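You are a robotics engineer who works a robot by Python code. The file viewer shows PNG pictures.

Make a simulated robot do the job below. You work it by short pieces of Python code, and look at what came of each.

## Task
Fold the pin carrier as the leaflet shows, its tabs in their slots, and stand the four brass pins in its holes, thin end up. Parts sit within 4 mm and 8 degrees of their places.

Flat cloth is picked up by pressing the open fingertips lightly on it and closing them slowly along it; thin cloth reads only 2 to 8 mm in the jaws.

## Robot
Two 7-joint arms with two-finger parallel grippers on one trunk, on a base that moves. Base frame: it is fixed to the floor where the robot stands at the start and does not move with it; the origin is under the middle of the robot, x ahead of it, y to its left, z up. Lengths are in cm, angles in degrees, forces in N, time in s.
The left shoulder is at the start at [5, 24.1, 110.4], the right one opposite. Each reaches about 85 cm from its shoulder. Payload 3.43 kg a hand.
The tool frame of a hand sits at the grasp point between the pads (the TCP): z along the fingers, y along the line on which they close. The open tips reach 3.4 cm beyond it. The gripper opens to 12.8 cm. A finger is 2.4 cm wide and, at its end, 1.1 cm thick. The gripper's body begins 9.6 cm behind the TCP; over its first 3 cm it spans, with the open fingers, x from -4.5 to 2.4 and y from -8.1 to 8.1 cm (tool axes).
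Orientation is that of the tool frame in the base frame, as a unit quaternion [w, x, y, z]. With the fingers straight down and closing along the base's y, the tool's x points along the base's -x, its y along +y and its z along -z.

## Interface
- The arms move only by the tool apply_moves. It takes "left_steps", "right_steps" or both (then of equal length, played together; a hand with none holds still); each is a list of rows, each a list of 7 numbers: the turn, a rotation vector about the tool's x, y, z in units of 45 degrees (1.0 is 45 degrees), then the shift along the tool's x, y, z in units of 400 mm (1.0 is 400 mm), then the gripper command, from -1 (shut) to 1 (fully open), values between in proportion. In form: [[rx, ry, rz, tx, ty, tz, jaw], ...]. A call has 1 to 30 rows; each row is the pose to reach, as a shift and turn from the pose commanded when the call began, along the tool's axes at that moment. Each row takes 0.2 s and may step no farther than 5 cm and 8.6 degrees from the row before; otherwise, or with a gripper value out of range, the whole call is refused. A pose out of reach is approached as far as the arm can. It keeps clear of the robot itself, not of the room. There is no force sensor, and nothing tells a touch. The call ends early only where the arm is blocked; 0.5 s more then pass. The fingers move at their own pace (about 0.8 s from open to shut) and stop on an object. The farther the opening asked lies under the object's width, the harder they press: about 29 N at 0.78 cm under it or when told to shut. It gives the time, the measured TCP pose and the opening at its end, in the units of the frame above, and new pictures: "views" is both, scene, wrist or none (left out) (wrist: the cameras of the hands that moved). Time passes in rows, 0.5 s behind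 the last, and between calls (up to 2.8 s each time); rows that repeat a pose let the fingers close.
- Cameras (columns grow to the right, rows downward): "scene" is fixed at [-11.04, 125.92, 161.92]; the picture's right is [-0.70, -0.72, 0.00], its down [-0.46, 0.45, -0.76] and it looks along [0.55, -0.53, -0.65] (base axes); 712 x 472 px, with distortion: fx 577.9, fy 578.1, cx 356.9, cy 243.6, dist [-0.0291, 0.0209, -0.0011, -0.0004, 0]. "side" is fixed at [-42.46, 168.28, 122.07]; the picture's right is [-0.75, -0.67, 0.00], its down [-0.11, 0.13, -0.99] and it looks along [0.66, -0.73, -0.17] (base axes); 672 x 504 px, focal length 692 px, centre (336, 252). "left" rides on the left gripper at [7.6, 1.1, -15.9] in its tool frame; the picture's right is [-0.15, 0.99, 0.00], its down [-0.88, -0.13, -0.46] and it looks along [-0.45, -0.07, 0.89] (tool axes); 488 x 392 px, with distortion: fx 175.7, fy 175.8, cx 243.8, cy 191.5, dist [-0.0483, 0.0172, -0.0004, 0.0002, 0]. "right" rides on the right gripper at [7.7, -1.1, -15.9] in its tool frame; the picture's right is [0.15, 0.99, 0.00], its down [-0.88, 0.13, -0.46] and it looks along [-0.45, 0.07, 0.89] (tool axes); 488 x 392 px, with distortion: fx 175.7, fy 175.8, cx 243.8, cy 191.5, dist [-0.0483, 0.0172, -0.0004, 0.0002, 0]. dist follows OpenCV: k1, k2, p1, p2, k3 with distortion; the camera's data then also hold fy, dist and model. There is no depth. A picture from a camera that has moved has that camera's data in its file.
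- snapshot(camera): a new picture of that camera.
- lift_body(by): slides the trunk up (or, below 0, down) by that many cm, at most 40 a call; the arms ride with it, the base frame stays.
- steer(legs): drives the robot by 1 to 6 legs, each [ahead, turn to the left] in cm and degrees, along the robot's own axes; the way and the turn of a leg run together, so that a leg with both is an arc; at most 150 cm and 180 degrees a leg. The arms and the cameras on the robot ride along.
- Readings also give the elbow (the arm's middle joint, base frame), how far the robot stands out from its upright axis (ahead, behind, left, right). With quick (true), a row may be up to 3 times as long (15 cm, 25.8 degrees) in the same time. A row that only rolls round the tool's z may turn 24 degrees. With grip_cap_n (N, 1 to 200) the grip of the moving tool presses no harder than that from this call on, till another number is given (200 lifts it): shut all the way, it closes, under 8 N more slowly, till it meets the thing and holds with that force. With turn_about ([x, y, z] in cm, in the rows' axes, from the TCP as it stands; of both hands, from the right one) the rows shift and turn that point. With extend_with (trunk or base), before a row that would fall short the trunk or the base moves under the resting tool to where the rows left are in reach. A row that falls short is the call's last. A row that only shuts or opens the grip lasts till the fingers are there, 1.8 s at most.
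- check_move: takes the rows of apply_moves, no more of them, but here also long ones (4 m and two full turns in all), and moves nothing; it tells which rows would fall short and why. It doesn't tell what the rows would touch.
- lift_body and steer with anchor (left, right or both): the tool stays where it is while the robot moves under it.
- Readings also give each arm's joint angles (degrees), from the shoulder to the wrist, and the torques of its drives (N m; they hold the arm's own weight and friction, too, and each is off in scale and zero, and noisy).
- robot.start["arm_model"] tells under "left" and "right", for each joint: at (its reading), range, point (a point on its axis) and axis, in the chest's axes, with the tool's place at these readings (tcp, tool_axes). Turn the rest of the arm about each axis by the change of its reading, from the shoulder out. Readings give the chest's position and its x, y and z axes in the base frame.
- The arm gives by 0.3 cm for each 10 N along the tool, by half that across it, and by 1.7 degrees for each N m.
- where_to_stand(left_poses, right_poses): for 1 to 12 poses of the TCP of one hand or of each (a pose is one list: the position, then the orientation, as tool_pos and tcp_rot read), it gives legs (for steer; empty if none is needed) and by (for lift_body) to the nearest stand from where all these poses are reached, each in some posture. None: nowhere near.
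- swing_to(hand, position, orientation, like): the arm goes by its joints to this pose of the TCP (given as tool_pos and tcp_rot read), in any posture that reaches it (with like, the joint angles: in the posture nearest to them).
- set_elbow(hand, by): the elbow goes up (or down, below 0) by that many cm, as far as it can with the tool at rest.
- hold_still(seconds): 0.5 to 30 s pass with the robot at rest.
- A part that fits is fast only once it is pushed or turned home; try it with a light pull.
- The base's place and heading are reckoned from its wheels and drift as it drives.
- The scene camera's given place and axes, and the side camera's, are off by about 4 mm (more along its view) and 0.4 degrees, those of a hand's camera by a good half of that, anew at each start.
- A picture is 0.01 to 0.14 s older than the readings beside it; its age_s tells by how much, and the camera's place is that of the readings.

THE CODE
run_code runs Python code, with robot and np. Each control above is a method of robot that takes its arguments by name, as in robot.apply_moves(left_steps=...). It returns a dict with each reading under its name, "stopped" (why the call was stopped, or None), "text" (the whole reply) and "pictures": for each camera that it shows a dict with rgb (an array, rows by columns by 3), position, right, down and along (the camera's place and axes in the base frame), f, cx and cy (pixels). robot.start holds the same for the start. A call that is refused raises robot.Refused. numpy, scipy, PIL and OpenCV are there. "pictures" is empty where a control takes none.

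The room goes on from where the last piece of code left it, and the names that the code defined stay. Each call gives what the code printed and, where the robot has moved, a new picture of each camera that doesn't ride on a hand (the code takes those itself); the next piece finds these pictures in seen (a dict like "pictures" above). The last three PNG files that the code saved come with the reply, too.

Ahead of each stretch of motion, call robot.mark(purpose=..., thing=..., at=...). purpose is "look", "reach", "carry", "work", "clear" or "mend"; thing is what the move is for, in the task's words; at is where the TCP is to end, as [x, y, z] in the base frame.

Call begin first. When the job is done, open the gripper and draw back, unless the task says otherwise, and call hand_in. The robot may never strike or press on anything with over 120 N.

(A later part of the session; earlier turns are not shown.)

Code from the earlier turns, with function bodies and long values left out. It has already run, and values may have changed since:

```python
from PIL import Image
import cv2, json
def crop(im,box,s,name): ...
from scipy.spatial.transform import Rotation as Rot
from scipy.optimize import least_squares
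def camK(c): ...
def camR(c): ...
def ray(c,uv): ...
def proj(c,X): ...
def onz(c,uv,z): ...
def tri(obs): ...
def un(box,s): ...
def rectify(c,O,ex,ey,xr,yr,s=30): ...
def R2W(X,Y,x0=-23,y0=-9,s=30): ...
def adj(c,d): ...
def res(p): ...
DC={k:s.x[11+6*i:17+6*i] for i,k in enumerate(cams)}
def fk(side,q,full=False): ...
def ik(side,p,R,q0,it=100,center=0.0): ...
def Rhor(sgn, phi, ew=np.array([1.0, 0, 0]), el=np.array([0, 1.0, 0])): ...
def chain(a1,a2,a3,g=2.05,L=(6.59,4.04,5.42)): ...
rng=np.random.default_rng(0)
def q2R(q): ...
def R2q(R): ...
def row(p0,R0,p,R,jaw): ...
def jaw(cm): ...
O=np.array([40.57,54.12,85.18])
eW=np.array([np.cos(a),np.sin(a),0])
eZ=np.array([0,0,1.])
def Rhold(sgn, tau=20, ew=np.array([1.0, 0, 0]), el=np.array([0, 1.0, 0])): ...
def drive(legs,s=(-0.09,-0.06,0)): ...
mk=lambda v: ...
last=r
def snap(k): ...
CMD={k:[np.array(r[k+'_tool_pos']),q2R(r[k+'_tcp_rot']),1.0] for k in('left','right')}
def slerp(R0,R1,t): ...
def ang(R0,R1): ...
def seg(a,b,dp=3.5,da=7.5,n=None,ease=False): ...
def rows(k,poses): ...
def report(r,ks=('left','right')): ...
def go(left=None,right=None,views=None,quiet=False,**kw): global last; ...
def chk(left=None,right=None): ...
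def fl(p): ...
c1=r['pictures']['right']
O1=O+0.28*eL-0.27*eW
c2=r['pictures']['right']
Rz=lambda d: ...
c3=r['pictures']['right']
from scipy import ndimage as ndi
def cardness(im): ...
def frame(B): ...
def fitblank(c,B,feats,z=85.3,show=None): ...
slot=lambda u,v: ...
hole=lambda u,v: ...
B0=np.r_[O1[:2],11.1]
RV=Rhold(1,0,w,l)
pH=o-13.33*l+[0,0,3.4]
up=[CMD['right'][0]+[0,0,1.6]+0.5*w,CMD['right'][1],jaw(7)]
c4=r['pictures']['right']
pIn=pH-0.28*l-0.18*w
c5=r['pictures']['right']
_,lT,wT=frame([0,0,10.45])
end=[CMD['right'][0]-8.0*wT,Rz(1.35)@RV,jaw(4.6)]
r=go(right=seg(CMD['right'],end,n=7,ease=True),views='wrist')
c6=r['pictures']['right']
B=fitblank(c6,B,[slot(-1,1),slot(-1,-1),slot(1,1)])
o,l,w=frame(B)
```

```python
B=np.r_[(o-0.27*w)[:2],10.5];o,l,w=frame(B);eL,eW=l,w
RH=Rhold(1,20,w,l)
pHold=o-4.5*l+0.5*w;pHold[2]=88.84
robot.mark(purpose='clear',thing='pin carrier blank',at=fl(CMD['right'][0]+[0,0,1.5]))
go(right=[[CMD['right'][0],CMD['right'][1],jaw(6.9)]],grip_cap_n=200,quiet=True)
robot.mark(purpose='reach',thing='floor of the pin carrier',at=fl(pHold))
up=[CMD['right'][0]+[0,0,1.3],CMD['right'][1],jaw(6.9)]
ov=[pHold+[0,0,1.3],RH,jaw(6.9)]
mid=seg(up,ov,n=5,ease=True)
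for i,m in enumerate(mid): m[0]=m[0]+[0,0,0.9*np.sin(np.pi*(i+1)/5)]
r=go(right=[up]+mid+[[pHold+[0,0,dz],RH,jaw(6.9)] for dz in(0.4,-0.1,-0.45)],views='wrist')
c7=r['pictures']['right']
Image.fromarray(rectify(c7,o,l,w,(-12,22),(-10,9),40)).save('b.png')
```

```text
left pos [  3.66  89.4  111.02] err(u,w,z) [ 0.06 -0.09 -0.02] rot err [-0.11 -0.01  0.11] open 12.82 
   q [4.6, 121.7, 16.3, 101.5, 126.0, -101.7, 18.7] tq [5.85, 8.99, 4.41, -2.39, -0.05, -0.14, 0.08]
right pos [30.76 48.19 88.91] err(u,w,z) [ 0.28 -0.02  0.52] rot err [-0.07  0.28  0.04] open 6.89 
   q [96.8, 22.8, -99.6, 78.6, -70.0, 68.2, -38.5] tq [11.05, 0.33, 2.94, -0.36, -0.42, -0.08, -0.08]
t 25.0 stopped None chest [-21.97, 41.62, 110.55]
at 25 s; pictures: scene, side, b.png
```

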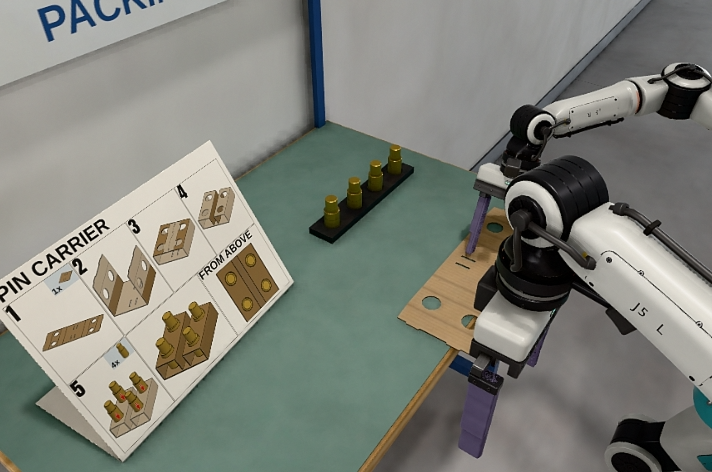

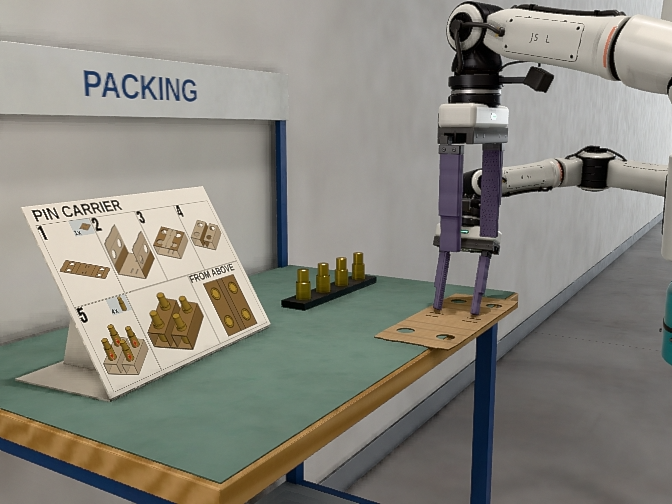

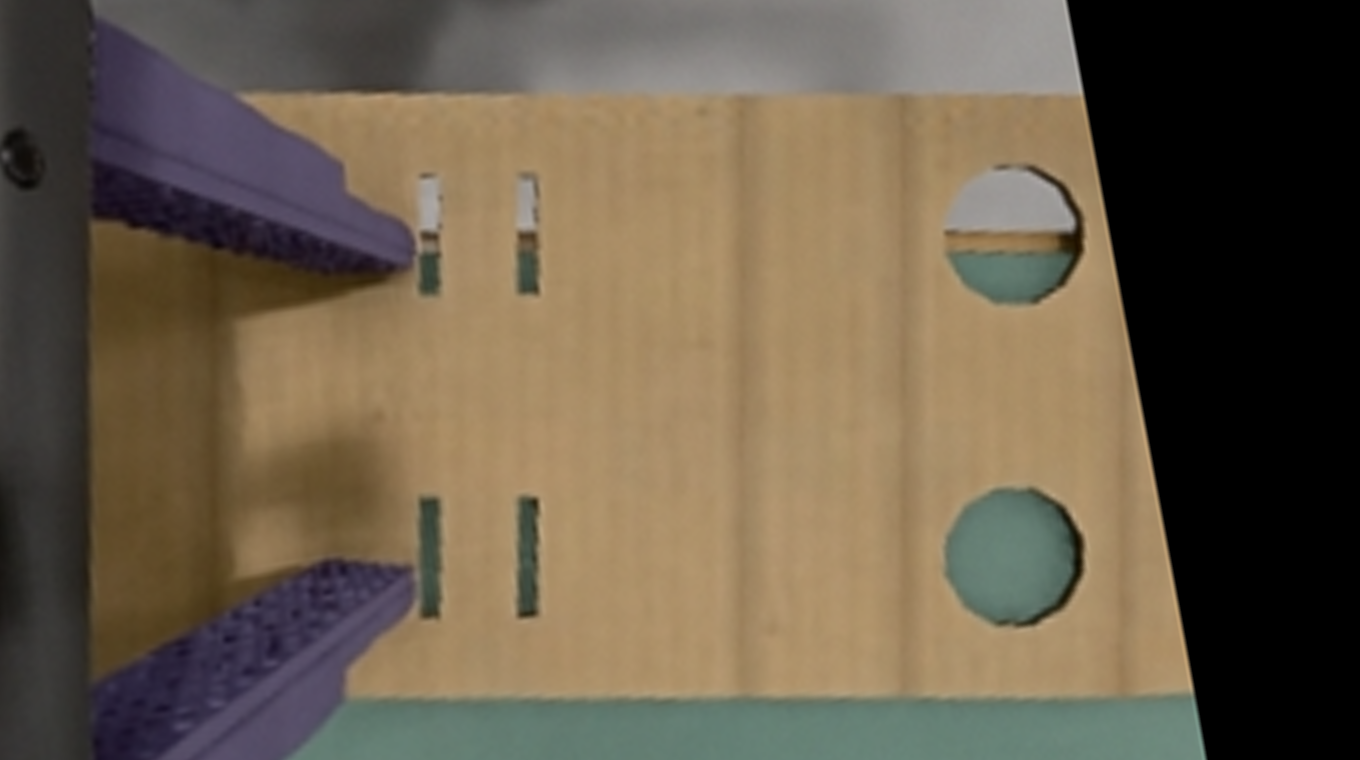

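```python
B=np.r_[(o-0.03*l-0.11*w)[:2],10.55];o,l,w=frame(B);eL,eW=l,w
def chest(r): return np.array(r['chest position']),np.array(r['chest axes']).T
def toC(p,R,r=None):
    cp,cRm=chest(r or last);return cRm.T@(p-cp),cRm.T@R
def uwz(p): return (np.array(p)-o)@np.array([l,w,eZ]).T
def W(u,v,z): return o+u*l+v*w+z*eZ
def fkW(k,q):
    cp,cRm=chest(last);p,R,pt,_=fk(k,q,True);return cp+cRm@p,cRm@R,cp+pt@cRm.T
print('axis',uwz(last['chest position']))
def simswing(k,qa,qb,op=12.8):
    for t in np.linspace(0,1,11):
        q=qa+(qb-qa)*t;p,R,pt=fkW(k,q)
        print(np.round(q),'tcp',uwz(p).round(0),'tips',uwz(p+R@[0,op/2+.5,3.4]).round(0),uwz(p+R@[0,-op/2-.5,3.4]).round(0),'wrist',uwz(pt[5]).round(0),'elb',uwz(pt[3]).round(0))
for pre in ([21,-13.5,0],[24,-13,1]):
  for q0 in ([-25,10,-20,126,-50,-20,140.],):
    q,e=ik('left',*toC(W(*pre),Rhor(1,0,w,l)),q0)
    print(pre,q,e)
simswing('left',np.array(last['left_joint angles']),q)
```

```text
axis [ -1.   -52.46  25.25]
[21, -13.5, 0] [-43.38  -1.54  -3.96 134.5  -62.96  -2.48 149.09] 1.0289096314448303e-06
[24, -13, 1] [-42.4    7.14  -0.84 136.15 -55.55  -7.05 150.07] 1.3277451805292112e-06
[   5.  122.   16.  102.  126. -102.   19.] tcp [ 41. -18.  26.] tips [ 48. -18.  22.] [ 34. -18.  22.] wrist [ 41. -19.  49.] elb [ 49. -47.  42.]
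[ -0. 110.  15. 105. 108. -92.  32.] tcp [ 45. -14.  18.] tips [ 52. -15.  15.] [ 39. -12.  14.] wrist [ 44. -17.  41.] elb [ 52. -45.  36.]
[ -5.  99.  13. 108.  90. -83.  45.] tcp [ 47. -10.  10.] tips [ 54. -12.   7.] [42. -6.  7.] wrist [ 45. -16.  33.] elb [ 54. -45.  30.]
[ -9.  87.  11. 112.  72. -73.  58.] tcp [48. -7.  4.] tips [54. -9. -0.] [43. -2.  2.] wrist [ 45. -17.  25.] elb [ 54. -45.  24.]
[-14.  76.   9. 115.  53. -64.  71.] tcp [47. -5. -1.] tips [52. -8. -6.] [42.  1. -2.] wrist [ 43. -19.  18.] elb [ 53. -47.  18.]
[-19.  64.   8. 119.  35. -54.  84.] tcp [44. -5. -5.] tips [ 49.  -7. -11.] [40.  2. -4.] wrist [ 41. -21.  12.] elb [ 51. -49.  12.]
[-24.  53.   6. 122.  17. -45.  98.] tcp [40. -5. -7.] tips [ 44.  -6. -13.] [37.  1. -4.] wrist [ 38. -24.   7.] elb [ 48. -53.   7.]
[-28.  42.   4. 126.  -1. -35. 111.] tcp [36. -6. -6.] tips [ 39.  -6. -14.] [33. -0. -2.] wrist [ 35. -28.   3.] elb [ 44. -56.   4.]
[-33.  30.   3. 129. -19. -26. 124.] tcp [32. -8. -5.] tips [ 33.  -7. -12.] [30. -3.  1.] wrist [ 31. -31.   1.] elb [ 39. -60.   2.]
[-38.  19.   1. 133. -37. -17. 137.] tcp [ 28. -11.  -2.] tips [28. -8. -9.] [27. -6.  4.] wrist [ 27. -34.   1.] elb [ 33. -64.   1.]
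[-42.   7.  -1. 136. -56.  -7. 150.] tcp [ 24. -13.   1.] tips [ 24. -10.  -6.] [ 24. -10.   8.] wrist [ 24. -37.   1.] elb [ 27. -67.   1.]
at 25 s; pictures: none, as the robot has not moved
```

```python
def handpts(p,R,op):
    L=[[x,s*(op/2+y),z] for s in(1,-1) for x in(-1.3,1.3) for y,z in((0,3.4),(1.1,3.4),(2,-3),(2,-9))]
    L+=[[x,y,z] for x in(-4.5,2.4) for y in(-8.1,8.1) for z in(-9.6,-14)]+[[10,0,-15],[10,0,-18]]
    return p+np.array(L)@R.T
def clear(k,qa,qb,op=12.8):
    m=99
    for t in np.linspace(0,1,25):
        p,R,pt=fkW(k,qa+(qb-qa)*t);X=uwz(handpts(p,R,op))
        edge=np.where(np.abs(X[:,0])<21,-7.5,-4.1)
        d=np.hypot(np.maximum(edge-X[:,1],0),np.maximum(X[:,2],0));m=min(m,d.min())
    return m
qa=np.array(last['left_joint angles'])
for pre in ([24,-13,8],[24,-13,12],[24,-10,14],[20,-11,14],[28,-15,6],[30,-16,8],[20,-10,18]):
    for q0 in ([-25,10,-20,126,-50,-20,140.],[-25,-5,-20,126,-20,-20,100.]):
        q,e=ik('left',*toC(W(*pre),Rhor(1,0,w,l)),q0)
        print(pre,np.round(q),round(e,2),round(clear('left',qa,q),1))
```

```text
[24, -13, 8] [-41.  22.  -4. 143. -43. -26. 144.] 11.51 0.0
[24, -13, 8] [-41.   6.   1. 143. -12. -19. 107.] 11.63 0.0
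[24, -13, 12] [-41.  28.  -2. 143. -36. -35. 142.] 26.13 0.0
[24, -13, 12] [-41.   8.   2. 143. -10. -27. 107.] 26.54 0.0
[24, -10, 14] [-26.  33.  -4. 143. -26. -45. 137.] 22.82 0.0
[24, -10, 14] [-27.  10.   1. 143.  -6. -39. 105.] 23.19 0.0
[20, -11, 14] [-24.  24. -17. 143. -35. -48. 130.] 24.92 0.0
[20, -11, 14] [-30.   1. -10. 143. -17. -37.  99.] 25.59 0.0
[28, -15, 6] [-50.  19.   8. 143. -45. -13. 152.] 5.95 0.0
[28, -15, 6] [-48.  11.  10. 143.  -7.  -9. 112.] 5.97 0.0
[30, -16, 8] [-55.  21.  16. 143. -40. -12. 155.] 12.42 0.0
[30, -16, 8] [-53.  14.  17. 143.  -3.  -9. 115.] 12.44 0.0
[20, -10, 18] [-14.  26. -16. 143. -26. -60. 125.] 32.22 0.0
[20, -10, 18] [-21.   1. -11. 143. -14. -51.  96.] 33.2 0.0
at 25 s; pictures: none, as the robot has not moved
```

```python
qg,e=ik('left',*toC(W(18.1,-12,0),Rhor(1,0,w,l)),[-30,5,-15,130,-50,-15,135.]);print(qg,e)
pg,Rg,_=fkW('left',qg)
best=[]
for t in range(2500):
    qb=qg+rng.normal(0,1,7)*[18,14,14,8,20,18,20]
    if qb[3]>139 or qb[6]>155 or qb[1]<-5 or qb[5]>-8: continue
    p,R,pt=fkW('left',qb);cost=np.linalg.norm(p-pg)/3.5+ang(R,Rg)/7.5
    if cost>9 or uwz(pt[5])[1]<-39: continue
    c=clear('left',qa,qb)
    if c>4.5: best.append((cost,c,qb))
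best.sort(key=lambda x:x[0])
for cost,c,qb in best[:12]:
    p,R,pt=fkW('left',qb);print(round(cost,1),round(c,1),np.round(qb),uwz(p).round(0),'z',(R[:,2]@np.array([l,w,eZ]).T),'wrist',uwz(pt[5]).round(0))
```

```text
[-39.92  -4.83  -8.79 132.48 -57.25  -4.8  137.82] 1.3791207587842247e-08
at 25 s; pictures: none, as the robot has not moved
```

```python
best=[]
for t in range(6000):
    qb=qg+rng.normal(0,1,7)*[25,25,20,12,30,25,30]+[15,15,0,-5,15,-25,-10]
    if qb[3]>139 or qb[6]>155 or qb[1]<-5 or qb[5]>-8 or qb[0]<-60: continue
    p,R,pt=fkW('left',qb);cost=np.linalg.norm(p-pg)/3.5+ang(R,Rg)/7.5
    if cost>17 or uwz(pt[5])[1]<-39: continue
    c=clear('left',qa,qb)
    if c>4: best.append((cost,c,qb))
best.sort(key=lambda x:x[0])
for cost,c,qb in best[:12]:
    p,R,pt=fkW('left',qb);print(round(cost,1),round(c,1),np.round(qb),uwz(p).round(0),'z',(R[:,2]@np.array([l,w,eZ]).T),'wrist',uwz(pt[5]).round(0))
# rows only
ps=seg(CMD['left'],[W(24,-13,0),Rhor(1,0,w,l),0]);q=qa.copy()
for p_ in ps[::2]+[ps[-1]]:
    q,e=ik('left',*toC(p_[0],p_[1]),q,30,0.05);print(np.round(q),round(e,1))
```

```text
10.8 7.5 [ -3.  43.  16. 130.  12. -38. 116.] [39.  1. 22.] z [0.07 0.99 0.1 ] wrist [ 37. -22.  19.]
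10.8 4.6 [-36.   8. -35. 132. -25. -21.  79.] [ -0. -18.  -4.] z [-0.45  0.87 -0.22] wrist [ 10. -39.   1.]
11.3 4.2 [ -3.  31.  -7. 130. -44. -12. 140.] [22. -1. 20.] z [-0.23  0.88  0.41] wrist [ 27. -22.  11.]
11.4 5.4 [ -0.  32.   5. 126.  -4. -14. 134.] [30.  2. 22.] z [-0.12  0.92  0.36] wrist [ 33. -20.  14.]
11.9 6.0 [-13.  47.  16. 117.   7. -12. 112.] [42.  2. 15.] z [-0.03  0.99  0.15] wrist [ 42. -21.  12.]
12.2 6.2 [-15.  25.  22. 137.  -7. -17. 129.] [38. -6. 23.] z [0.11 0.91 0.39] wrist [ 36. -27.  14.]
12.4 6.2 [ -5.  30.  -2. 125. -63. -20. 147.] [30.  1. 18.] z [0.03 0.91 0.41] wrist [ 30. -21.   9.]
12.6 6.6 [-37.   3. -28. 136.   7. -42.  82.] [ -1. -21.  -8.] z [-0.54  0.69 -0.48] wrist [ 12. -37.   3.]
12.8 4.9 [ 33.  17.  10. 123.  33. -97. 116.] [27.  4. 17.] z [-0.24  0.84 -0.48] wrist [ 33. -16.  29.]
12.8 4.1 [-44.  40. -13. 134.  -6. -30.  86.] [ 20. -21. -15.] z [-0.28  0.74 -0.61] wrist [ 26. -38.  -1.]
12.9 5.7 [ 11.  16.  11. 130.   5. -37. 122.] [34.  3. 25.] z [0.11 0.96 0.26] wrist [ 31. -20.  19.]
12.9 5.6 [-32.  16. -24. 138. -57. -86. 149.] [ 32. -22.  -9.] z [ 0.64  0.56 -0.52] wrist [ 17. -36.   3.]
[ 10. 118.  12. 106. 126. -97.  24.] 0.0
[ 28. 108.  -3. 115. 121. -89.  36.] 0.0
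[ 54. 110. -33. 125. 118. -73.  44.] 0.0
[ 63. 117. -52. 135. 114. -52.  50.] 0.0
[ 63. 121. -67. 143.  99. -28.  63.] 1.5
[ 79. 120. -98. 143.  45. -19. 107.] 13.8
[ 115.  127. -146.  143.    3.  -24.  128.] 15.4
[ 126.  146. -146.  143.  -24.  -21.  137.] 40.9
[ 122.  146. -146.  143.  -79.  -43.  171.] 86.6
[ 120.  142. -146.  143.  -81.  -51.  171.] 92.4
at 25 s; pictures: none, as the robot has not moved
```

```python
R0h=Rhor(1,0,w,l)
def Rpy(pitch,yaw): return Rz(yaw)@Rot.from_rotvec(-l*np.radians(pitch)).as_matrix()@R0h
out=[]
for u_ in(30,36):
  for w_ in(-8,-4,0):
    for z_ in(12,16):
      for pit in(0,12,24):
        for yaw in(0,-12):
          q,e=ik('left',*toC(W(u_,w_,z_),Rpy(pit,yaw)),[-20,25,0,128,-25,-20,130.],40)
          if e<0.1 and q[3]<138: out.append((clear('left',qa,q),u_,w_,z_,pit,yaw,np.round(q)))
out.sort(key=lambda x:-x[0])
for x in out[:25]: print(round(x[0],1),*x[1:])
```

```text
6.3 36 0 16 12 -12 [-18.  48.  15. 121.  -3.  -3. 144.]
6.2 36 -4 16 24 -12 [-20.  31.  20. 120. -13.  14. 144.]
6.1 36 -8 16 24 -12 [-29.  28.  25. 126. -13.  16. 144.]
5.9 36 0 16 0 -12 [-26.  63.  21. 126.  12. -14. 144.]
5.3 36 -4 16 12 -12 [-29.  45.  23. 127.  -3.  -1. 145.]
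4.7 36 0 16 24 0 [ -9.  21.  14. 119. -23.   2. 138.]
4.7 36 0 16 24 -12 [-11.  33.  15. 114. -13.  12. 143.]
4.6 36 -4 16 0 -12 [-41.  60.  34. 132.  12. -12. 144.]
4.6 36 -4 16 24 0 [-17.  19.  18. 125. -23.   3. 139.]
4.4 30 0 16 24 -12 [ -9.  27.   8. 119. -18.   6. 139.]
4.1 36 -8 16 12 -12 [-39.  42.  31. 133.  -4.   2. 145.]
4.0 36 -8 12 24 -12 [-28.  23.  23. 120. -16.  23. 142.]
3.5 36 -8 16 24 0 [-25.  17.  22. 131. -23.   6. 140.]
3.4 36 0 16 12 0 [-13.  36.  12. 127. -12. -18. 139.]
3.3 36 0 16 0 0 [-13.  51.  12. 132.   3. -34. 139.]
3.3 30 0 16 0 -12 [-11.  57.   7. 132.   8. -26. 140.]
3.3 36 -8 16 0 -12 [-54.  54.  44. 138.  10.  -9. 145.]
3.3 30 -4 16 24 -12 [-18.  25.  12. 126. -19.   7. 140.]
3.3 36 -4 12 12 -12 [-28.  40.  20. 123.  -8.   5. 143.]
3.2 36 0 12 0 -12 [-24.  58.  15. 123.   6. -10. 143.]
3.2 36 0 12 12 -12 [-18.  43.  13. 117.  -7.   3. 142.]
3.1 36 -4 12 24 -12 [-20.  26.  19. 115. -16.  21. 142.]
3.1 36 -4 12 24 0 [-18.  13.  19. 120. -26.  12. 138.]
3.0 30 0 16 12 -12 [-12.  42.   6. 127.  -7. -12. 140.]
2.8 36 -8 12 24 0 [-25.  11.  22. 125. -26.  15. 138.]
at 25 s; pictures: none, as the robot has not moved
```

```python
out=[]
for wu in(22,26,30):
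  for ww in(-38,-41):
    for wz in(0,-3):
      for pit in(-25,-35,-45):
        for yaw in(0,-15):
          R=Rpy(pit,yaw);p=W(wu,ww,wz)+23.6*R[:,2]
          q,e=ik('left',*toC(p,R),[-45,15,-5,134,-10,-30,95.],40)
          if e<0.1 and q[3]<139: out.append((clear('left',qa,q),wu,ww,wz,pit,yaw,np.round(q),uwz(p).round(0)))
out.sort(key=lambda x:-x[0])
for x in out[:40]: print(round(x[0],1),*x[1:])
```

```text
6.4 22 -41 0 -45 -15 [-51.  17. -10. 137.  -2. -40.  97.] [ 18. -25. -17.]
6.0 26 -41 0 -45 -15 [-53.  25.  -4. 137.   5. -36. 100.] [ 22. -25. -17.]
5.9 22 -41 0 -45 0 [-52.   5.  -4. 137.  -8. -40. 100.] [ 22. -24. -17.]
5.9 22 -38 0 -45 -15 [-43.  17. -11. 135.  -0. -45.  97.] [ 18. -22. -17.]
5.6 22 -41 0 -35 -15 [-51.  16. -10. 137.  -4. -30.  98.] [ 17. -22. -14.]
5.5 22 -38 0 -45 0 [-45.   5.  -5. 135.  -7. -45. 100.] [ 22. -21. -17.]
5.4 26 -38 0 -45 -15 [-46.  26.  -5. 135.   7. -41. 100.] [ 22. -22. -17.]
5.4 22 -41 -3 -45 -15 [-49.  16. -11. 131.  -3. -35.  97.] [ 18. -25. -20.]
5.3 26 -41 0 -45 0 [-53.  12.   2. 137.  -1. -39. 103.] [ 26. -24. -17.]
4.9 22 -38 -3 -45 -15 [-43.  17. -11. 129.  -1. -39.  97.] [ 18. -22. -20.]
4.8 22 -41 -3 -45 0 [-51.   4.  -4. 131.  -9. -35. 101.] [ 22. -24. -20.]
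4.7 26 -41 -3 -45 -15 [-51.  24.  -5. 131.   4. -32.  99.] [ 22. -25. -20.]
4.7 30 -41 0 -45 -15 [-57.  32.   3. 135.  12. -31. 102.] [ 26. -25. -17.]
4.6 22 -41 0 -35 0 [-52.   3.  -4. 137. -10. -30. 101.] [ 22. -22. -14.]
4.5 26 -38 0 -45 0 [-46.  13.   1. 135.   1. -44. 103.] [ 26. -21. -17.]
4.4 26 -41 0 -35 -15 [-53.  23.  -3. 137.   3. -27. 100.] [ 21. -22. -14.]
4.1 22 -41 -3 -35 -15 [-49.  15. -10. 131.  -4. -25.  98.] [ 17. -22. -17.]
4.1 26 -38 -3 -45 -15 [-44.  25.  -6. 129.   6. -36.  99.] [ 22. -22. -20.]
4.1 22 -38 -3 -45 0 [-44.   5.  -5. 129.  -7. -40. 101.] [ 22. -21. -20.]
4.1 30 -38 0 -45 -15 [-49.  33.   1. 134.  14. -36. 102.] [ 26. -22. -17.]
4.0 30 -41 0 -45 0 [-55.  20.   8. 135.   7. -36. 106.] [ 30. -24. -17.]
3.9 26 -41 -3 -45 0 [-52.  12.   1. 131.  -2. -34. 103.] [ 26. -24. -20.]
3.8 22 -41 0 -25 -15 [-51.  15.  -9. 137.  -5. -20.  98.] [ 16. -20. -10.]
3.6 22 -38 0 -35 -15 [-44.  17. -10. 135.  -2. -35.  98.] [ 17. -19. -14.]
3.5 26 -38 0 -35 -15 [-46.  24.  -4. 135.   5. -31. 100.] [ 21. -19. -14.]
3.5 30 -41 -3 -45 -15 [-54.  31.  -0. 129.  10. -28. 102.] [ 26. -25. -20.]
3.4 26 -41 0 -35 0 [-53.  11.   2. 137.  -3. -29. 104.] [ 26. -22. -14.]
3.4 22 -38 -3 -35 -15 [-43.  16. -11. 129.  -2. -29.  98.] [ 17. -19. -17.]
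3.3 22 -38 0 -35 0 [-45.   4.  -4. 135.  -9. -35. 101.] [ 22. -19. -14.]
3.2 30 -38 0 -45 0 [-48.  21.   7. 134.   8. -41. 106.] [ 30. -21. -17.]
3.1 26 -38 -3 -45 0 [-45.  12.   0. 129.  -0. -39. 103.] [ 26. -21. -20.]
3.0 22 -41 -3 -35 0 [-51.   3.  -4. 131. -11. -25. 102.] [ 22. -22. -17.]
3.0 26 -41 -3 -35 -15 [-51.  23.  -5. 131.   2. -22. 100.] [ 21. -22. -17.]
2.9 30 -41 0 -35 -15 [-56.  31.   4. 135.   9. -22. 103.] [ 25. -22. -14.]
2.9 30 -38 -3 -45 -15 [-47.  32.  -2. 128.  13. -32. 101.] [ 26. -22. -20.]
2.8 22 -41 0 -25 0 [-52.   2.  -3. 137. -12. -20. 102.] [ 22. -20. -10.]
2.7 30 -41 -3 -45 0 [-53.  19.   6. 129.   5. -32. 106.] [ 30. -24. -20.]
2.6 26 -41 0 -25 -15 [-53.  22.  -3. 137.   1. -17. 101.] [ 20. -20. -10.]
2.4 22 -41 -3 -25 -15 [-50.  14. -10. 131.  -6. -15.  99.] [ 16. -20. -13.]
2.4 26 -38 0 -35 0 [-46.  12.   2. 135.  -2. -34. 104.] [ 26. -19. -14.]
at 25 s; pictures: none, as the robot has not moved
```

```python
tgts={}
for name,(wu,ww,wz,pit,yaw) in dict(a=(22,-39,0,-45,-10),b=(22,-39,0,-30,-5),c=(21,-38.5,0,-15,0)).items():
    R=Rpy(pit,yaw);p=W(wu,ww,wz)+23.6*R[:,2]
    q,e=ik('left',*toC(p,R),[-45,10,-5,134,-15,-30,100.],40);tgts[name]=(q,p,R);print(name,np.round(q),uwz(p),round(clear('left',qa,q,3),1))
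for st_ in([42,-24,4],[46,-26,0],[40,-24,-4],[36,-24,-8],[48,-30,-4]):
    q=qa.copy()
    for p_ in seg(CMD['left'],[W(*st_),CMD['left'][1],0]): q,e=ik('left',*toC(p_[0],p_[1]),q,30,0.0)
    print(st_,np.round(q),round(e,1),[round(clear('left',q,tgts[k][0],3),1) for k in 'abc'])
```

```text
a [-46.  15.  -9. 136.  -5. -44. 101.] [ 19.1  -22.57 -16.69] 5.9
b [-47.   9.  -7. 136. -10. -29. 103.] [ 20.22 -18.64 -11.8 ] 4.8
c [-47.   0.  -5. 136. -18. -15. 105.] [ 21.   -15.7   -6.11] 2.5
[42, -24, 4] [ 36. 110. -41. 129. 101. -77.  25.] 0.0 [np.float64(7.2), np.float64(3.1), np.float64(0.0)]
[46, -26, 0] [ 40. 114. -57. 126.  97. -68.  16.] 0.0 [np.float64(8.1), np.float64(3.9), np.float64(0.5)]
[40, -24, -4] [ 23. 104. -43. 130.  87. -67.  33.] 0.0 [np.float64(8.3), np.float64(4.2), np.float64(0.8)]
[36, -24, -8] [  9.  93. -34. 132.  76. -70.  44.] 0.0 [np.float64(8.8), np.float64(4.7), np.float64(1.4)]
[48, -30, -4] [ 43. 118. -72. 127.  93. -58.  11.] 0.0 [np.float64(8.6), np.float64(4.4), np.float64(1.1)]
at 25 s; pictures: none, as the robot has not moved
```

```python
R=Rpy(-45,-10);p=W(22,-40.5,0)+23.6*R[:,2]
qb,e=ik('left',*toC(p,R),[-48,12,-5,134,-10,-35,100.],40);print(qb,e,clear('left',qa,qb))
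simswing('left',qa,qb)
A_=fkW('left',qa)[0];d=(p-A_)/np.linalg.norm(p-A_)
print([round(float(np.linalg.norm(np.cross(fkW('left',qa+(qb-qa)*t)[0]-A_,d))),1) for t in np.linspace(0,1,11)])
swingL=(p,R,qb)
```

```text
[-49.93  14.07  -8.87 136.88  -5.07 -41.   100.18] 1.9132367440999576e-06 6.075109301658252
[   5.  122.   16.  102.  126. -102.   19.] tcp [ 41. -18.  26.] tips [ 48. -18.  22.] [ 34. -18.  22.] wrist [ 41. -19.  49.] elb [ 49. -47.  42.]
[ -1. 111.  14. 105. 113. -96.  27.] tcp [ 44. -16.  17.] tips [ 51. -17.  14.] [ 37. -15.  14.] wrist [ 44. -16.  41.] elb [ 52. -45.  37.]
[ -6. 100.  11. 109. 100. -90.  35.] tcp [ 45. -15.   8.] tips [ 52. -16.   5.] [ 38. -13.   5.] wrist [ 45. -16.  32.] elb [ 54. -44.  31.]
[-12.  89.   9. 112.  87. -83.  43.] tcp [ 44. -15.  -0.] tips [ 51. -17.  -4.] [ 38. -12.  -3.] wrist [ 44. -17.  23.] elb [ 54. -45.  25.]
[-17.  79.   6. 116.  74. -77.  51.] tcp [ 42. -16.  -8.] tips [ 48. -19. -12.] [ 36. -12. -10.] wrist [ 43. -19.  16.] elb [ 54. -47.  19.]
[-23.  68.   4. 119.  60. -71.  59.] tcp [ 39. -18. -14.] tips [ 44. -21. -18.] [ 33. -13. -16.] wrist [ 40. -22.   9.] elb [ 52. -50.  14.]
[-28.  57.   1. 123.  47. -65.  68.] tcp [ 34. -20. -18.] tips [ 39. -23. -23.] [ 29. -14. -19.] wrist [ 37. -26.   4.] elb [ 49. -53.   9.]
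[-34.  46.  -1. 126.  34. -59.  76.] tcp [ 30. -21. -20.] tips [ 34. -25. -26.] [ 25. -15. -21.] wrist [ 33. -30.   1.] elb [ 46. -57.   6.]
[-39.  36.  -4. 130.  21. -53.  84.] tcp [ 25. -23. -21.] tips [ 28. -26. -27.] [ 21. -16. -20.] wrist [ 29. -34.  -1.] elb [ 41. -62.   4.]
[-44.  25.  -6. 133.   8. -47.  92.] tcp [ 21. -24. -19.] tips [ 23. -27. -26.] [ 19. -17. -18.] wrist [ 25. -38.  -1.] elb [ 36. -66.   4.]
[-50.  14.  -9. 137.  -5. -41. 100.] tcp [ 19. -24. -17.] tips [ 20. -27. -24.] [ 18. -17. -14.] wrist [ 22. -41.  -0.] elb [ 30. -69.   4.]
[0.0, 7.1, 12.6, 16.1, 17.5, 17.0, 14.7, 11.3, 7.3, 3.3, 0.0]
at 25 s; pictures: none, as the robot has not moved
```

```python
G=2.05;C3=16.02
pGr=W(C3+G,-4.1-0.55-3.4,-0.1)
robot.mark(purpose='reach',thing='left end panel of the pin carrier',at=fl(pGr))
r=robot.swing_to(hand='left',position=fl(swingL[0]),orientation=R2q(swingL[1]),like=[float(x) for x in swingL[2]]);last=r
CMD['left']=[np.array(fl(swingL[0])),swingL[1],1.0];report(r)
```

```text
left pos [ 2.11 66.52 68.63] err(u,w,z) [-0.03 -0.16  0.02] rot err [-0.22  0.18 -0.02] open 12.82 
   q [-50.7, 11.5, -7.8, 137.5, -3.3, -40.9, 96.2] tq [-3.18, 1.1, -0.24, 6.51, -0.02, 0.54, 0.02]
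right pos [30.76 48.19 88.91] err(u,w,z) [ 0.28 -0.02  0.52] rot err [-0.07  0.28  0.04] open 6.89 
   q [96.9, 22.9, -99.5, 78.6, -69.9, 68.3, -38.5] tq [12.03, -0.01, 2.76, -0.41, -0.32, 0.16, -0.07]
t 29.1 stopped None chest [-21.9, 41.6, 110.26]
at 29 s; pictures: scene, side
```

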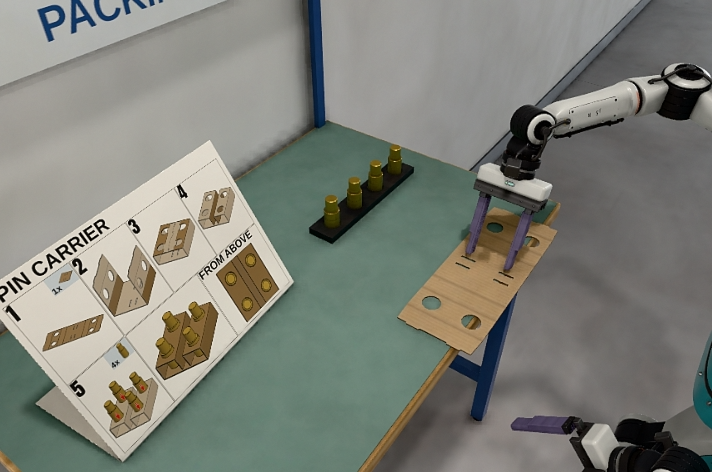

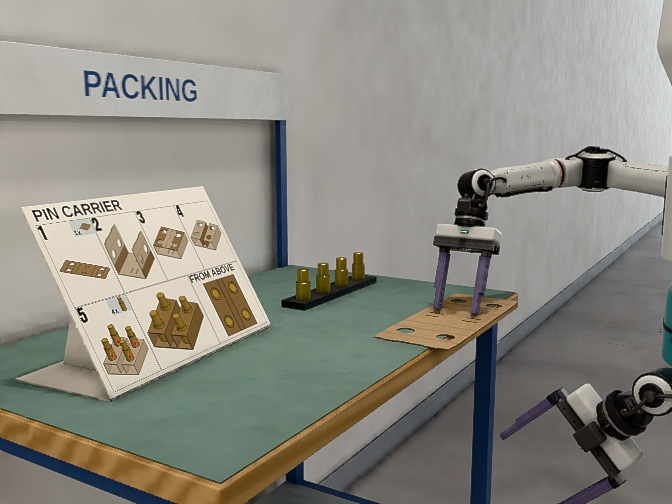

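```python
from scipy.interpolate import PchipInterpolator
LL=(6.55,4.06,5.41);ZM=-0.13
def foldpose(sgn,a,g=G,wt=-8.05,off=(0,0),op=-1):
    u,z=chain(*a,g=g,L=LL)
    return [W(sgn*(u+off[0]),wt,z+ZM+off[1]),Rhor(sgn,sum(a),w,l),op]
KEY=np.array([(0,0,0),(6,12,4),(22,30,14),(55,40,40),(85,40,75),(102,42,106),(90,68,106),(69,102,100),(78,92,97),(88,85,97)],float)
Rl=Rhor(1,0,w,l)
a0=[CMD['left'][0]-23.6*CMD['left'][1][:,2],CMD['left'][1],1.0]
pre=foldpose(1,(0,0,0),wt=-12.8,op=jaw(2.4))
b0=[pre[0]-23.6*Rl[:,2],Rl,jaw(2.4)]
app=[[p+23.6*R[:,2],R,j] for p,R,j in seg(a0,b0,n=8,ease=True)]
for p,R,j in app: print(uwz(p+R@[0,0,3.4]),round(j,2),end=' | ')
chk(left=app+[foldpose(1,a) for a in KEY]+[foldpose(1,(90,90,90))])
```

```text
[ 18.49 -19.79 -17.55] 0.84 | [ 18.3  -17.66 -15.53] 0.64 | [ 18.15 -15.53 -13.1 ] 0.42 | [ 18.04 -13.58 -10.4 ] 0.19 | [ 17.99 -11.96  -7.56] -0.04 | [ 17.99 -10.73  -4.78] -0.26 | [18.02 -9.9  -2.24] -0.46 | [18.07 -9.4  -0.13] -0.62 | left hand would fall short: row 13, 14, 15, 16, 17, 18, 19 (row 13: the arm would meet the robot's body; short by 1.9 cm and 98.0 degrees; another posture of the arm reaches the last pose; with extend_with the robot looks for a place from which the rows are in reach)
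at 29 s; pictures: scene, side
```

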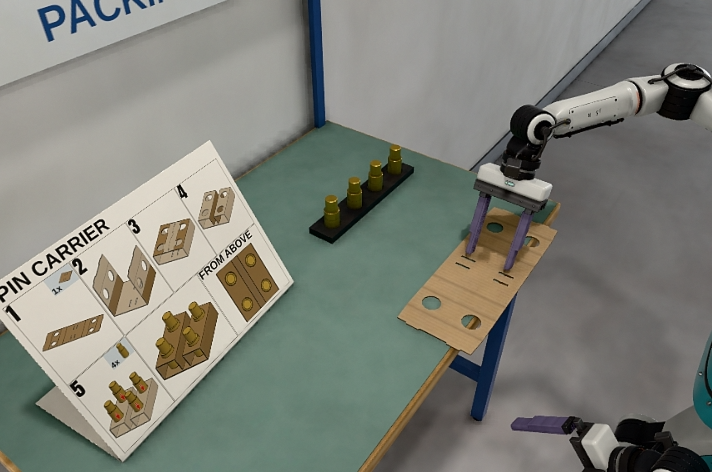

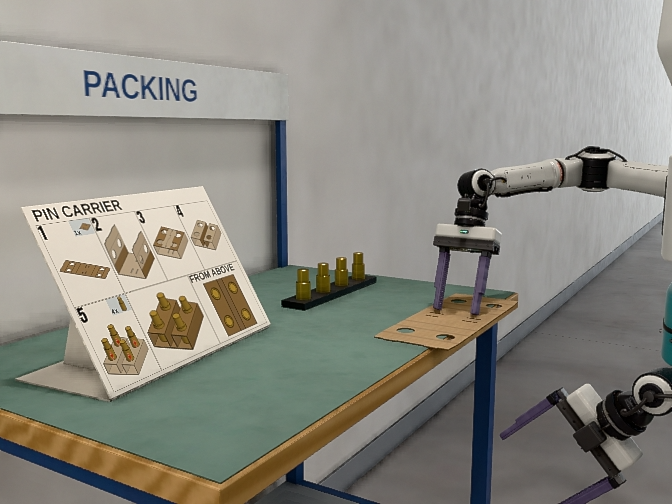

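```python
def rows(k,poses):
    out=[];prev=np.zeros(3)
    for p in poses:
        r_=row(CMD[k][0],CMD[k][1],*p);v=np.array(r_[:3]);n=np.linalg.norm(v)
        if n>1e-6:
            v2=v*(n-8)/n
            if np.linalg.norm(v2-prev)<np.linalg.norm(v-prev): v=v2
        prev=v;out.append([float(x) for x in v]+r_[3:])
    return out
chk(left=app+[foldpose(1,a) for a in KEY]+[foldpose(1,(90,90,90))])
```

```text
every row is in reach
at 29 s; pictures: scene, side
```

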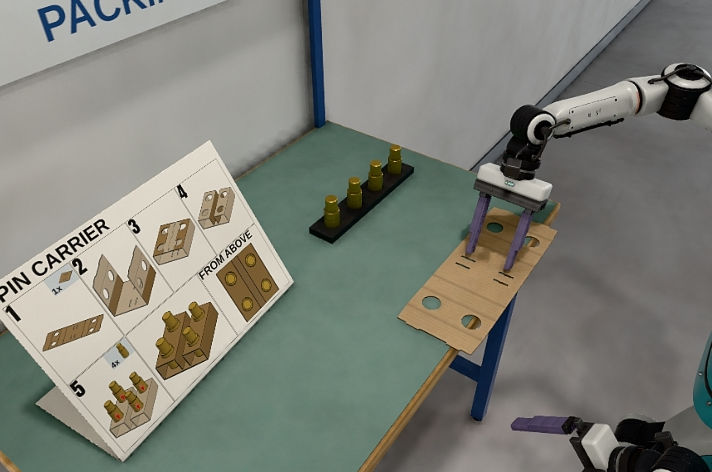

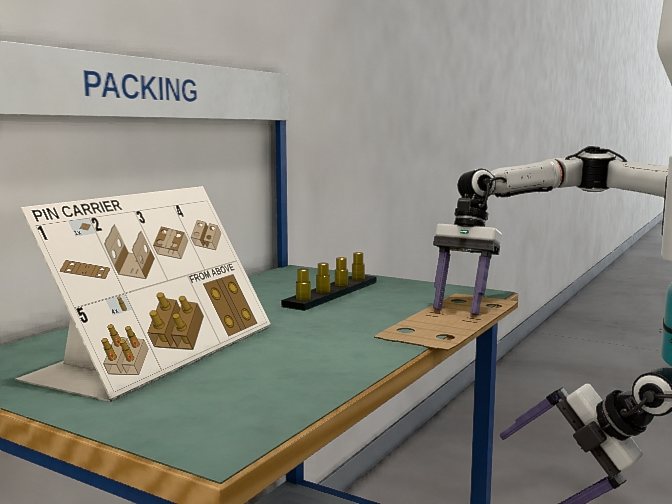

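```python
r=go(left=app,views='both')
cl=r['pictures']['left'];cs=r['pictures']['scene'];cr=snap('right');cd=snap('side')
crop(cl['rgb'],(120,60,370,260),5,'a.png')
crop(cs['rgb'],(385,290,565,420),7,'b.png')
crop(cd['rgb'],(365,300,565,390),7,'c.png')
```

```text
left pos [13.54 67.7  85.2 ] err(u,w,z) [0.07 0.03 0.03] rot err [ 0.23  0.02 -0.22] open 2.35 
   q [-39.4, 7.1, -14.6, 133.4, -80.3, -16.1, 166.0] tq [-0.68, 0.21, -0.63, 7.11, -0.27, 0.02, 0.01]
right pos [30.76 48.19 88.91] err(u,w,z) [ 0.28 -0.02  0.52] rot err [-0.07  0.28  0.04] open 6.89 
   q [96.9, 22.9, -99.5, 78.6, -69.9, 68.3, -38.5] tq [12.32, 0.05, 3.06, -0.26, -0.33, 0.06, -0.02]
t 32.3 stopped None chest [-21.9, 41.61, 110.29]
at 32 s; pictures: scene, side, a.png, b.png, c.png
```

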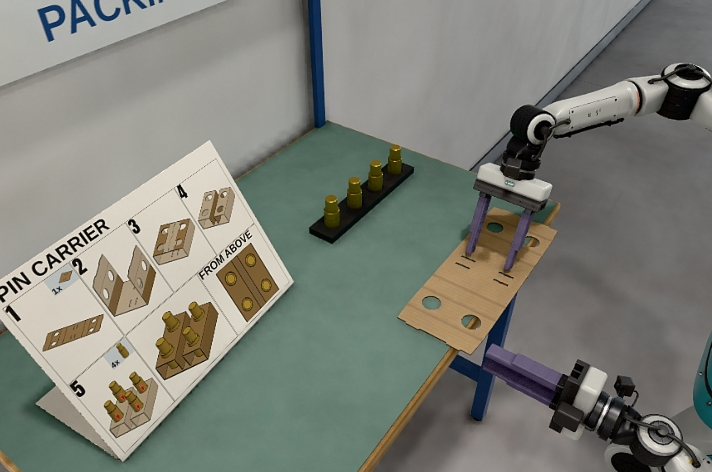

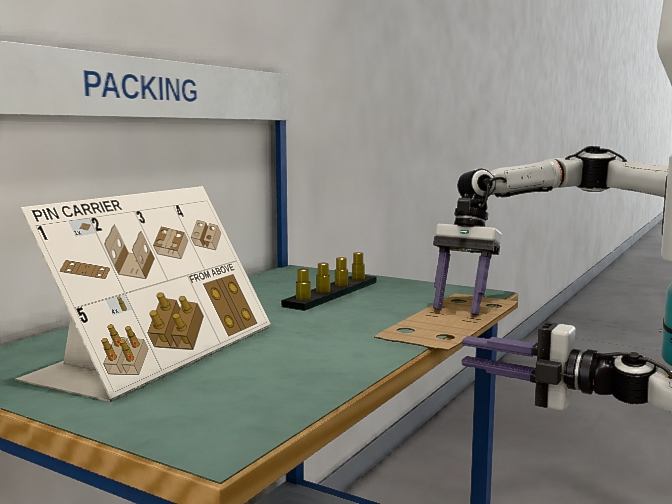

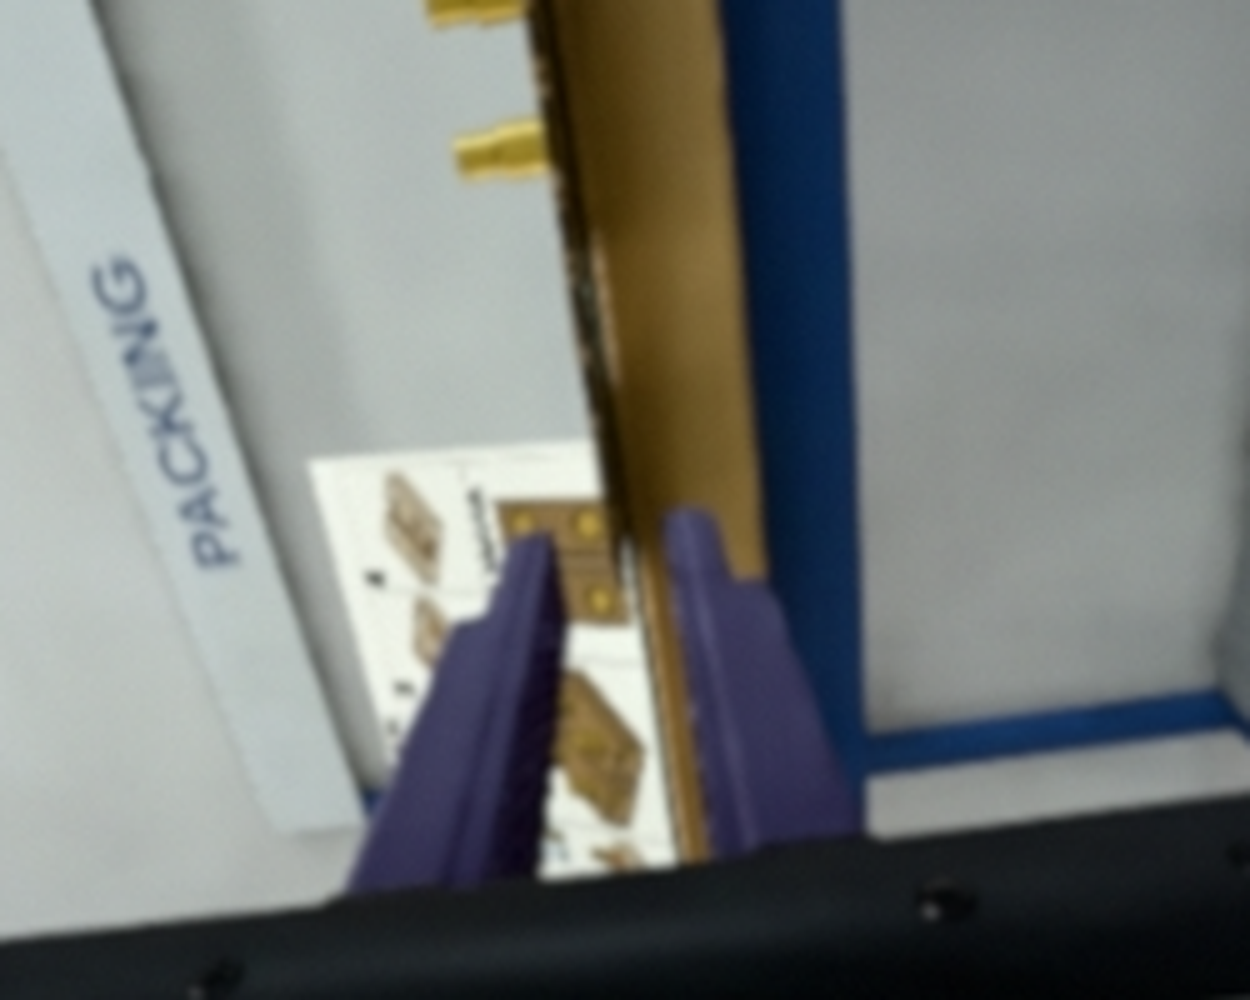

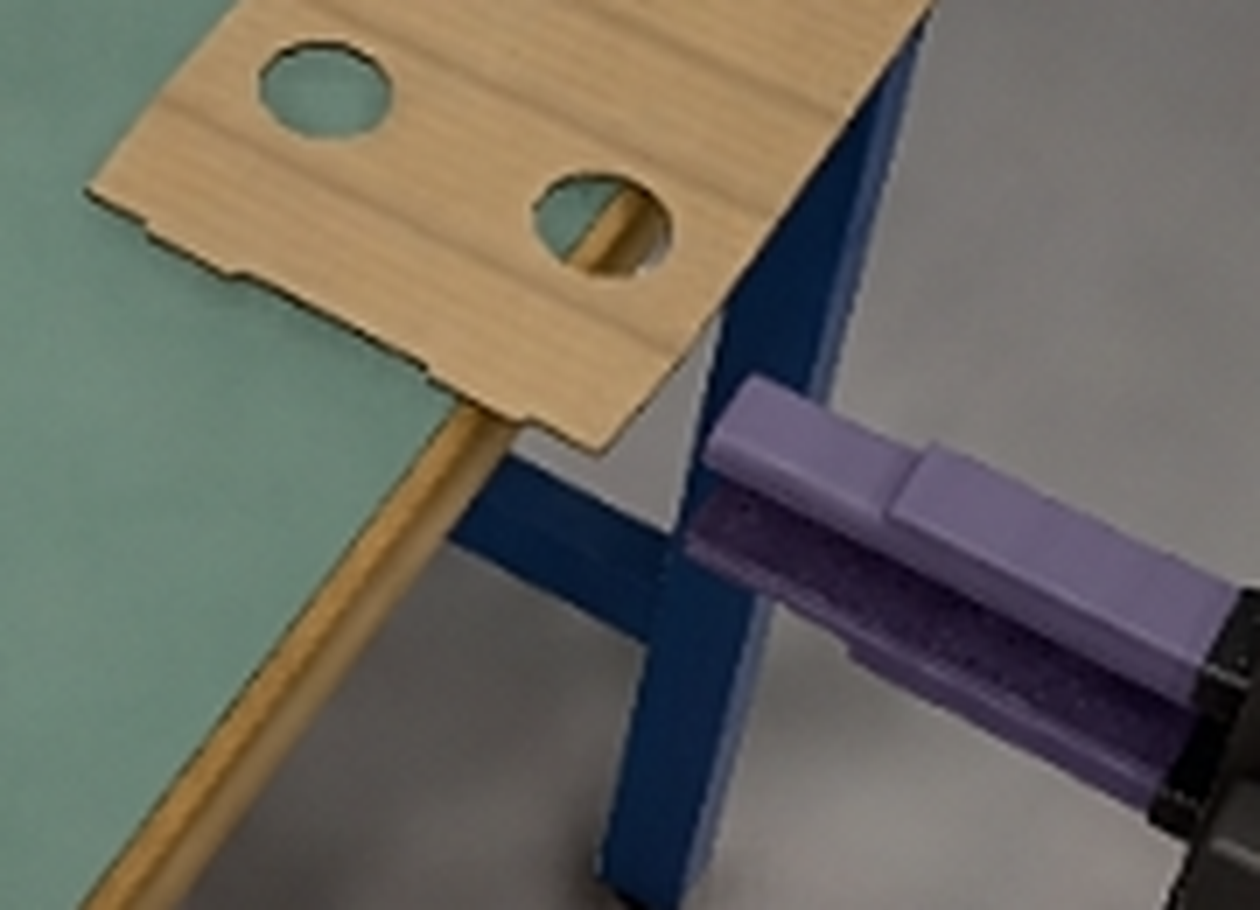

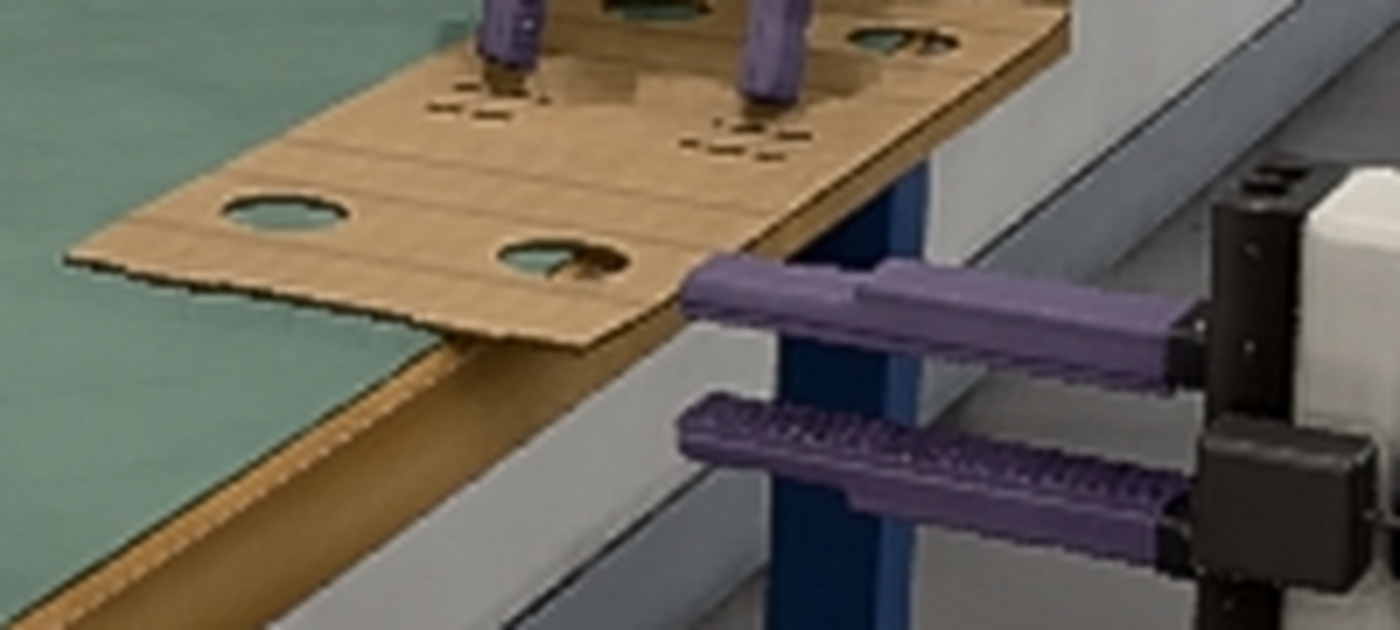

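```python
Sb=un((385,290),7);Sd=un((365,300),7)
im=rectify(adj(cs,DC['scene']),o,l,w,(-22,22),(-12,9),30);Image.fromarray(im).save('c.png')
Bs=fitblank(adj(cs,DC['scene']),B,[hole(1,1),slot(1,1),slot(1,-1),hole(-1,1)]);print(Bs,B)
# local registration: shift so that the left holes and corners fit
mod=[W(13.33,4,0),W(13.33,-4,0),W(19.85,7.2,0),W(19.85,-7.2,0)]
ob={'scene':[Sb(326,89),Sb(603,225),Sb(86,187),Sb(599,452)],'side':[Sd(285,212),Sd(562,258),Sd(66,257),Sd(582,344)]}
REG={}
for k,c in(('scene',cs),('side',cd)):
    f=lambda d:np.r_[(proj(adj(c,DC[k]+d),mod)-ob[k]).ravel()/0.25,d[:3]/0.6,d[3:]/0.15]
    s=least_squares(f,np.zeros(6));REG[k]=DC[k]+s.x;print(k,s.x,s.fun[:8]*.25)
def overlay(c,box,sc,lines,name,col=(255,255,0)):
    im=np.array(Image.fromarray(c['rgb']).crop(box).resize((int((box[2]-box[0])*sc),int((box[3]-box[1])*sc)),Image.BICUBIC))
    for L_ in lines:
        uv=(proj(c,np.array(L_))+.5-box[:2])*sc
        cv2.polylines(im,[np.int32(uv*16)],False,col,1,cv2.LINE_AA,4)
    if name: Image.fromarray(im).save(name)
    return im
def fingers(p,R,op):
    L_=[]
    for s_ in(1,-1):
        for y in(op/2,op/2+1.1):
            L_.append(p+np.array([[-1.2,s_*y,-1],[-1.2,s_*y,3.4],[1.2,s_*y,3.4],[1.2,s_*y,-1]])@R.T)
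    return L_
outline=[[W(u,v,0) for u,v in((6.55,7.5),(16.02,7.5),(19.85,7.2),(19.85,-7.2),(16.02,-7.5),(6.55,-7.5))],[W(16.02,7.5,0),W(16.02,-7.5,0)]]
F=fingers(CMD['left'][0],CMD['left'][1],2.35)
overlay(adj(cs,REG['scene']),(430,310,530,390),12,F+outline,'a.png')
overlay(adj(cd,REG['side']),(410,325,510,375),12,F+outline,'b.png');
```

```text
scale 0.9992 res [0.02 0.01 0.03 0.01] shift [-0.02  0.26]
[29.67 52.23 10.33] [29.42 52.2  10.55]
scene [-0.22 -0.1  -0.1  -0.05  0.09  0.08] [-0.07 -0.02  0.05 -0.2   0.01  0.28  0.01 -0.05]
side [-0.59  0.32  0.26  0.02 -0.01 -0.02] [-0.08  0.15  0.14 -0.01 -0.16 -0.16  0.1   0.02]
at 32 s; pictures: c.png, a.png, b.png
```

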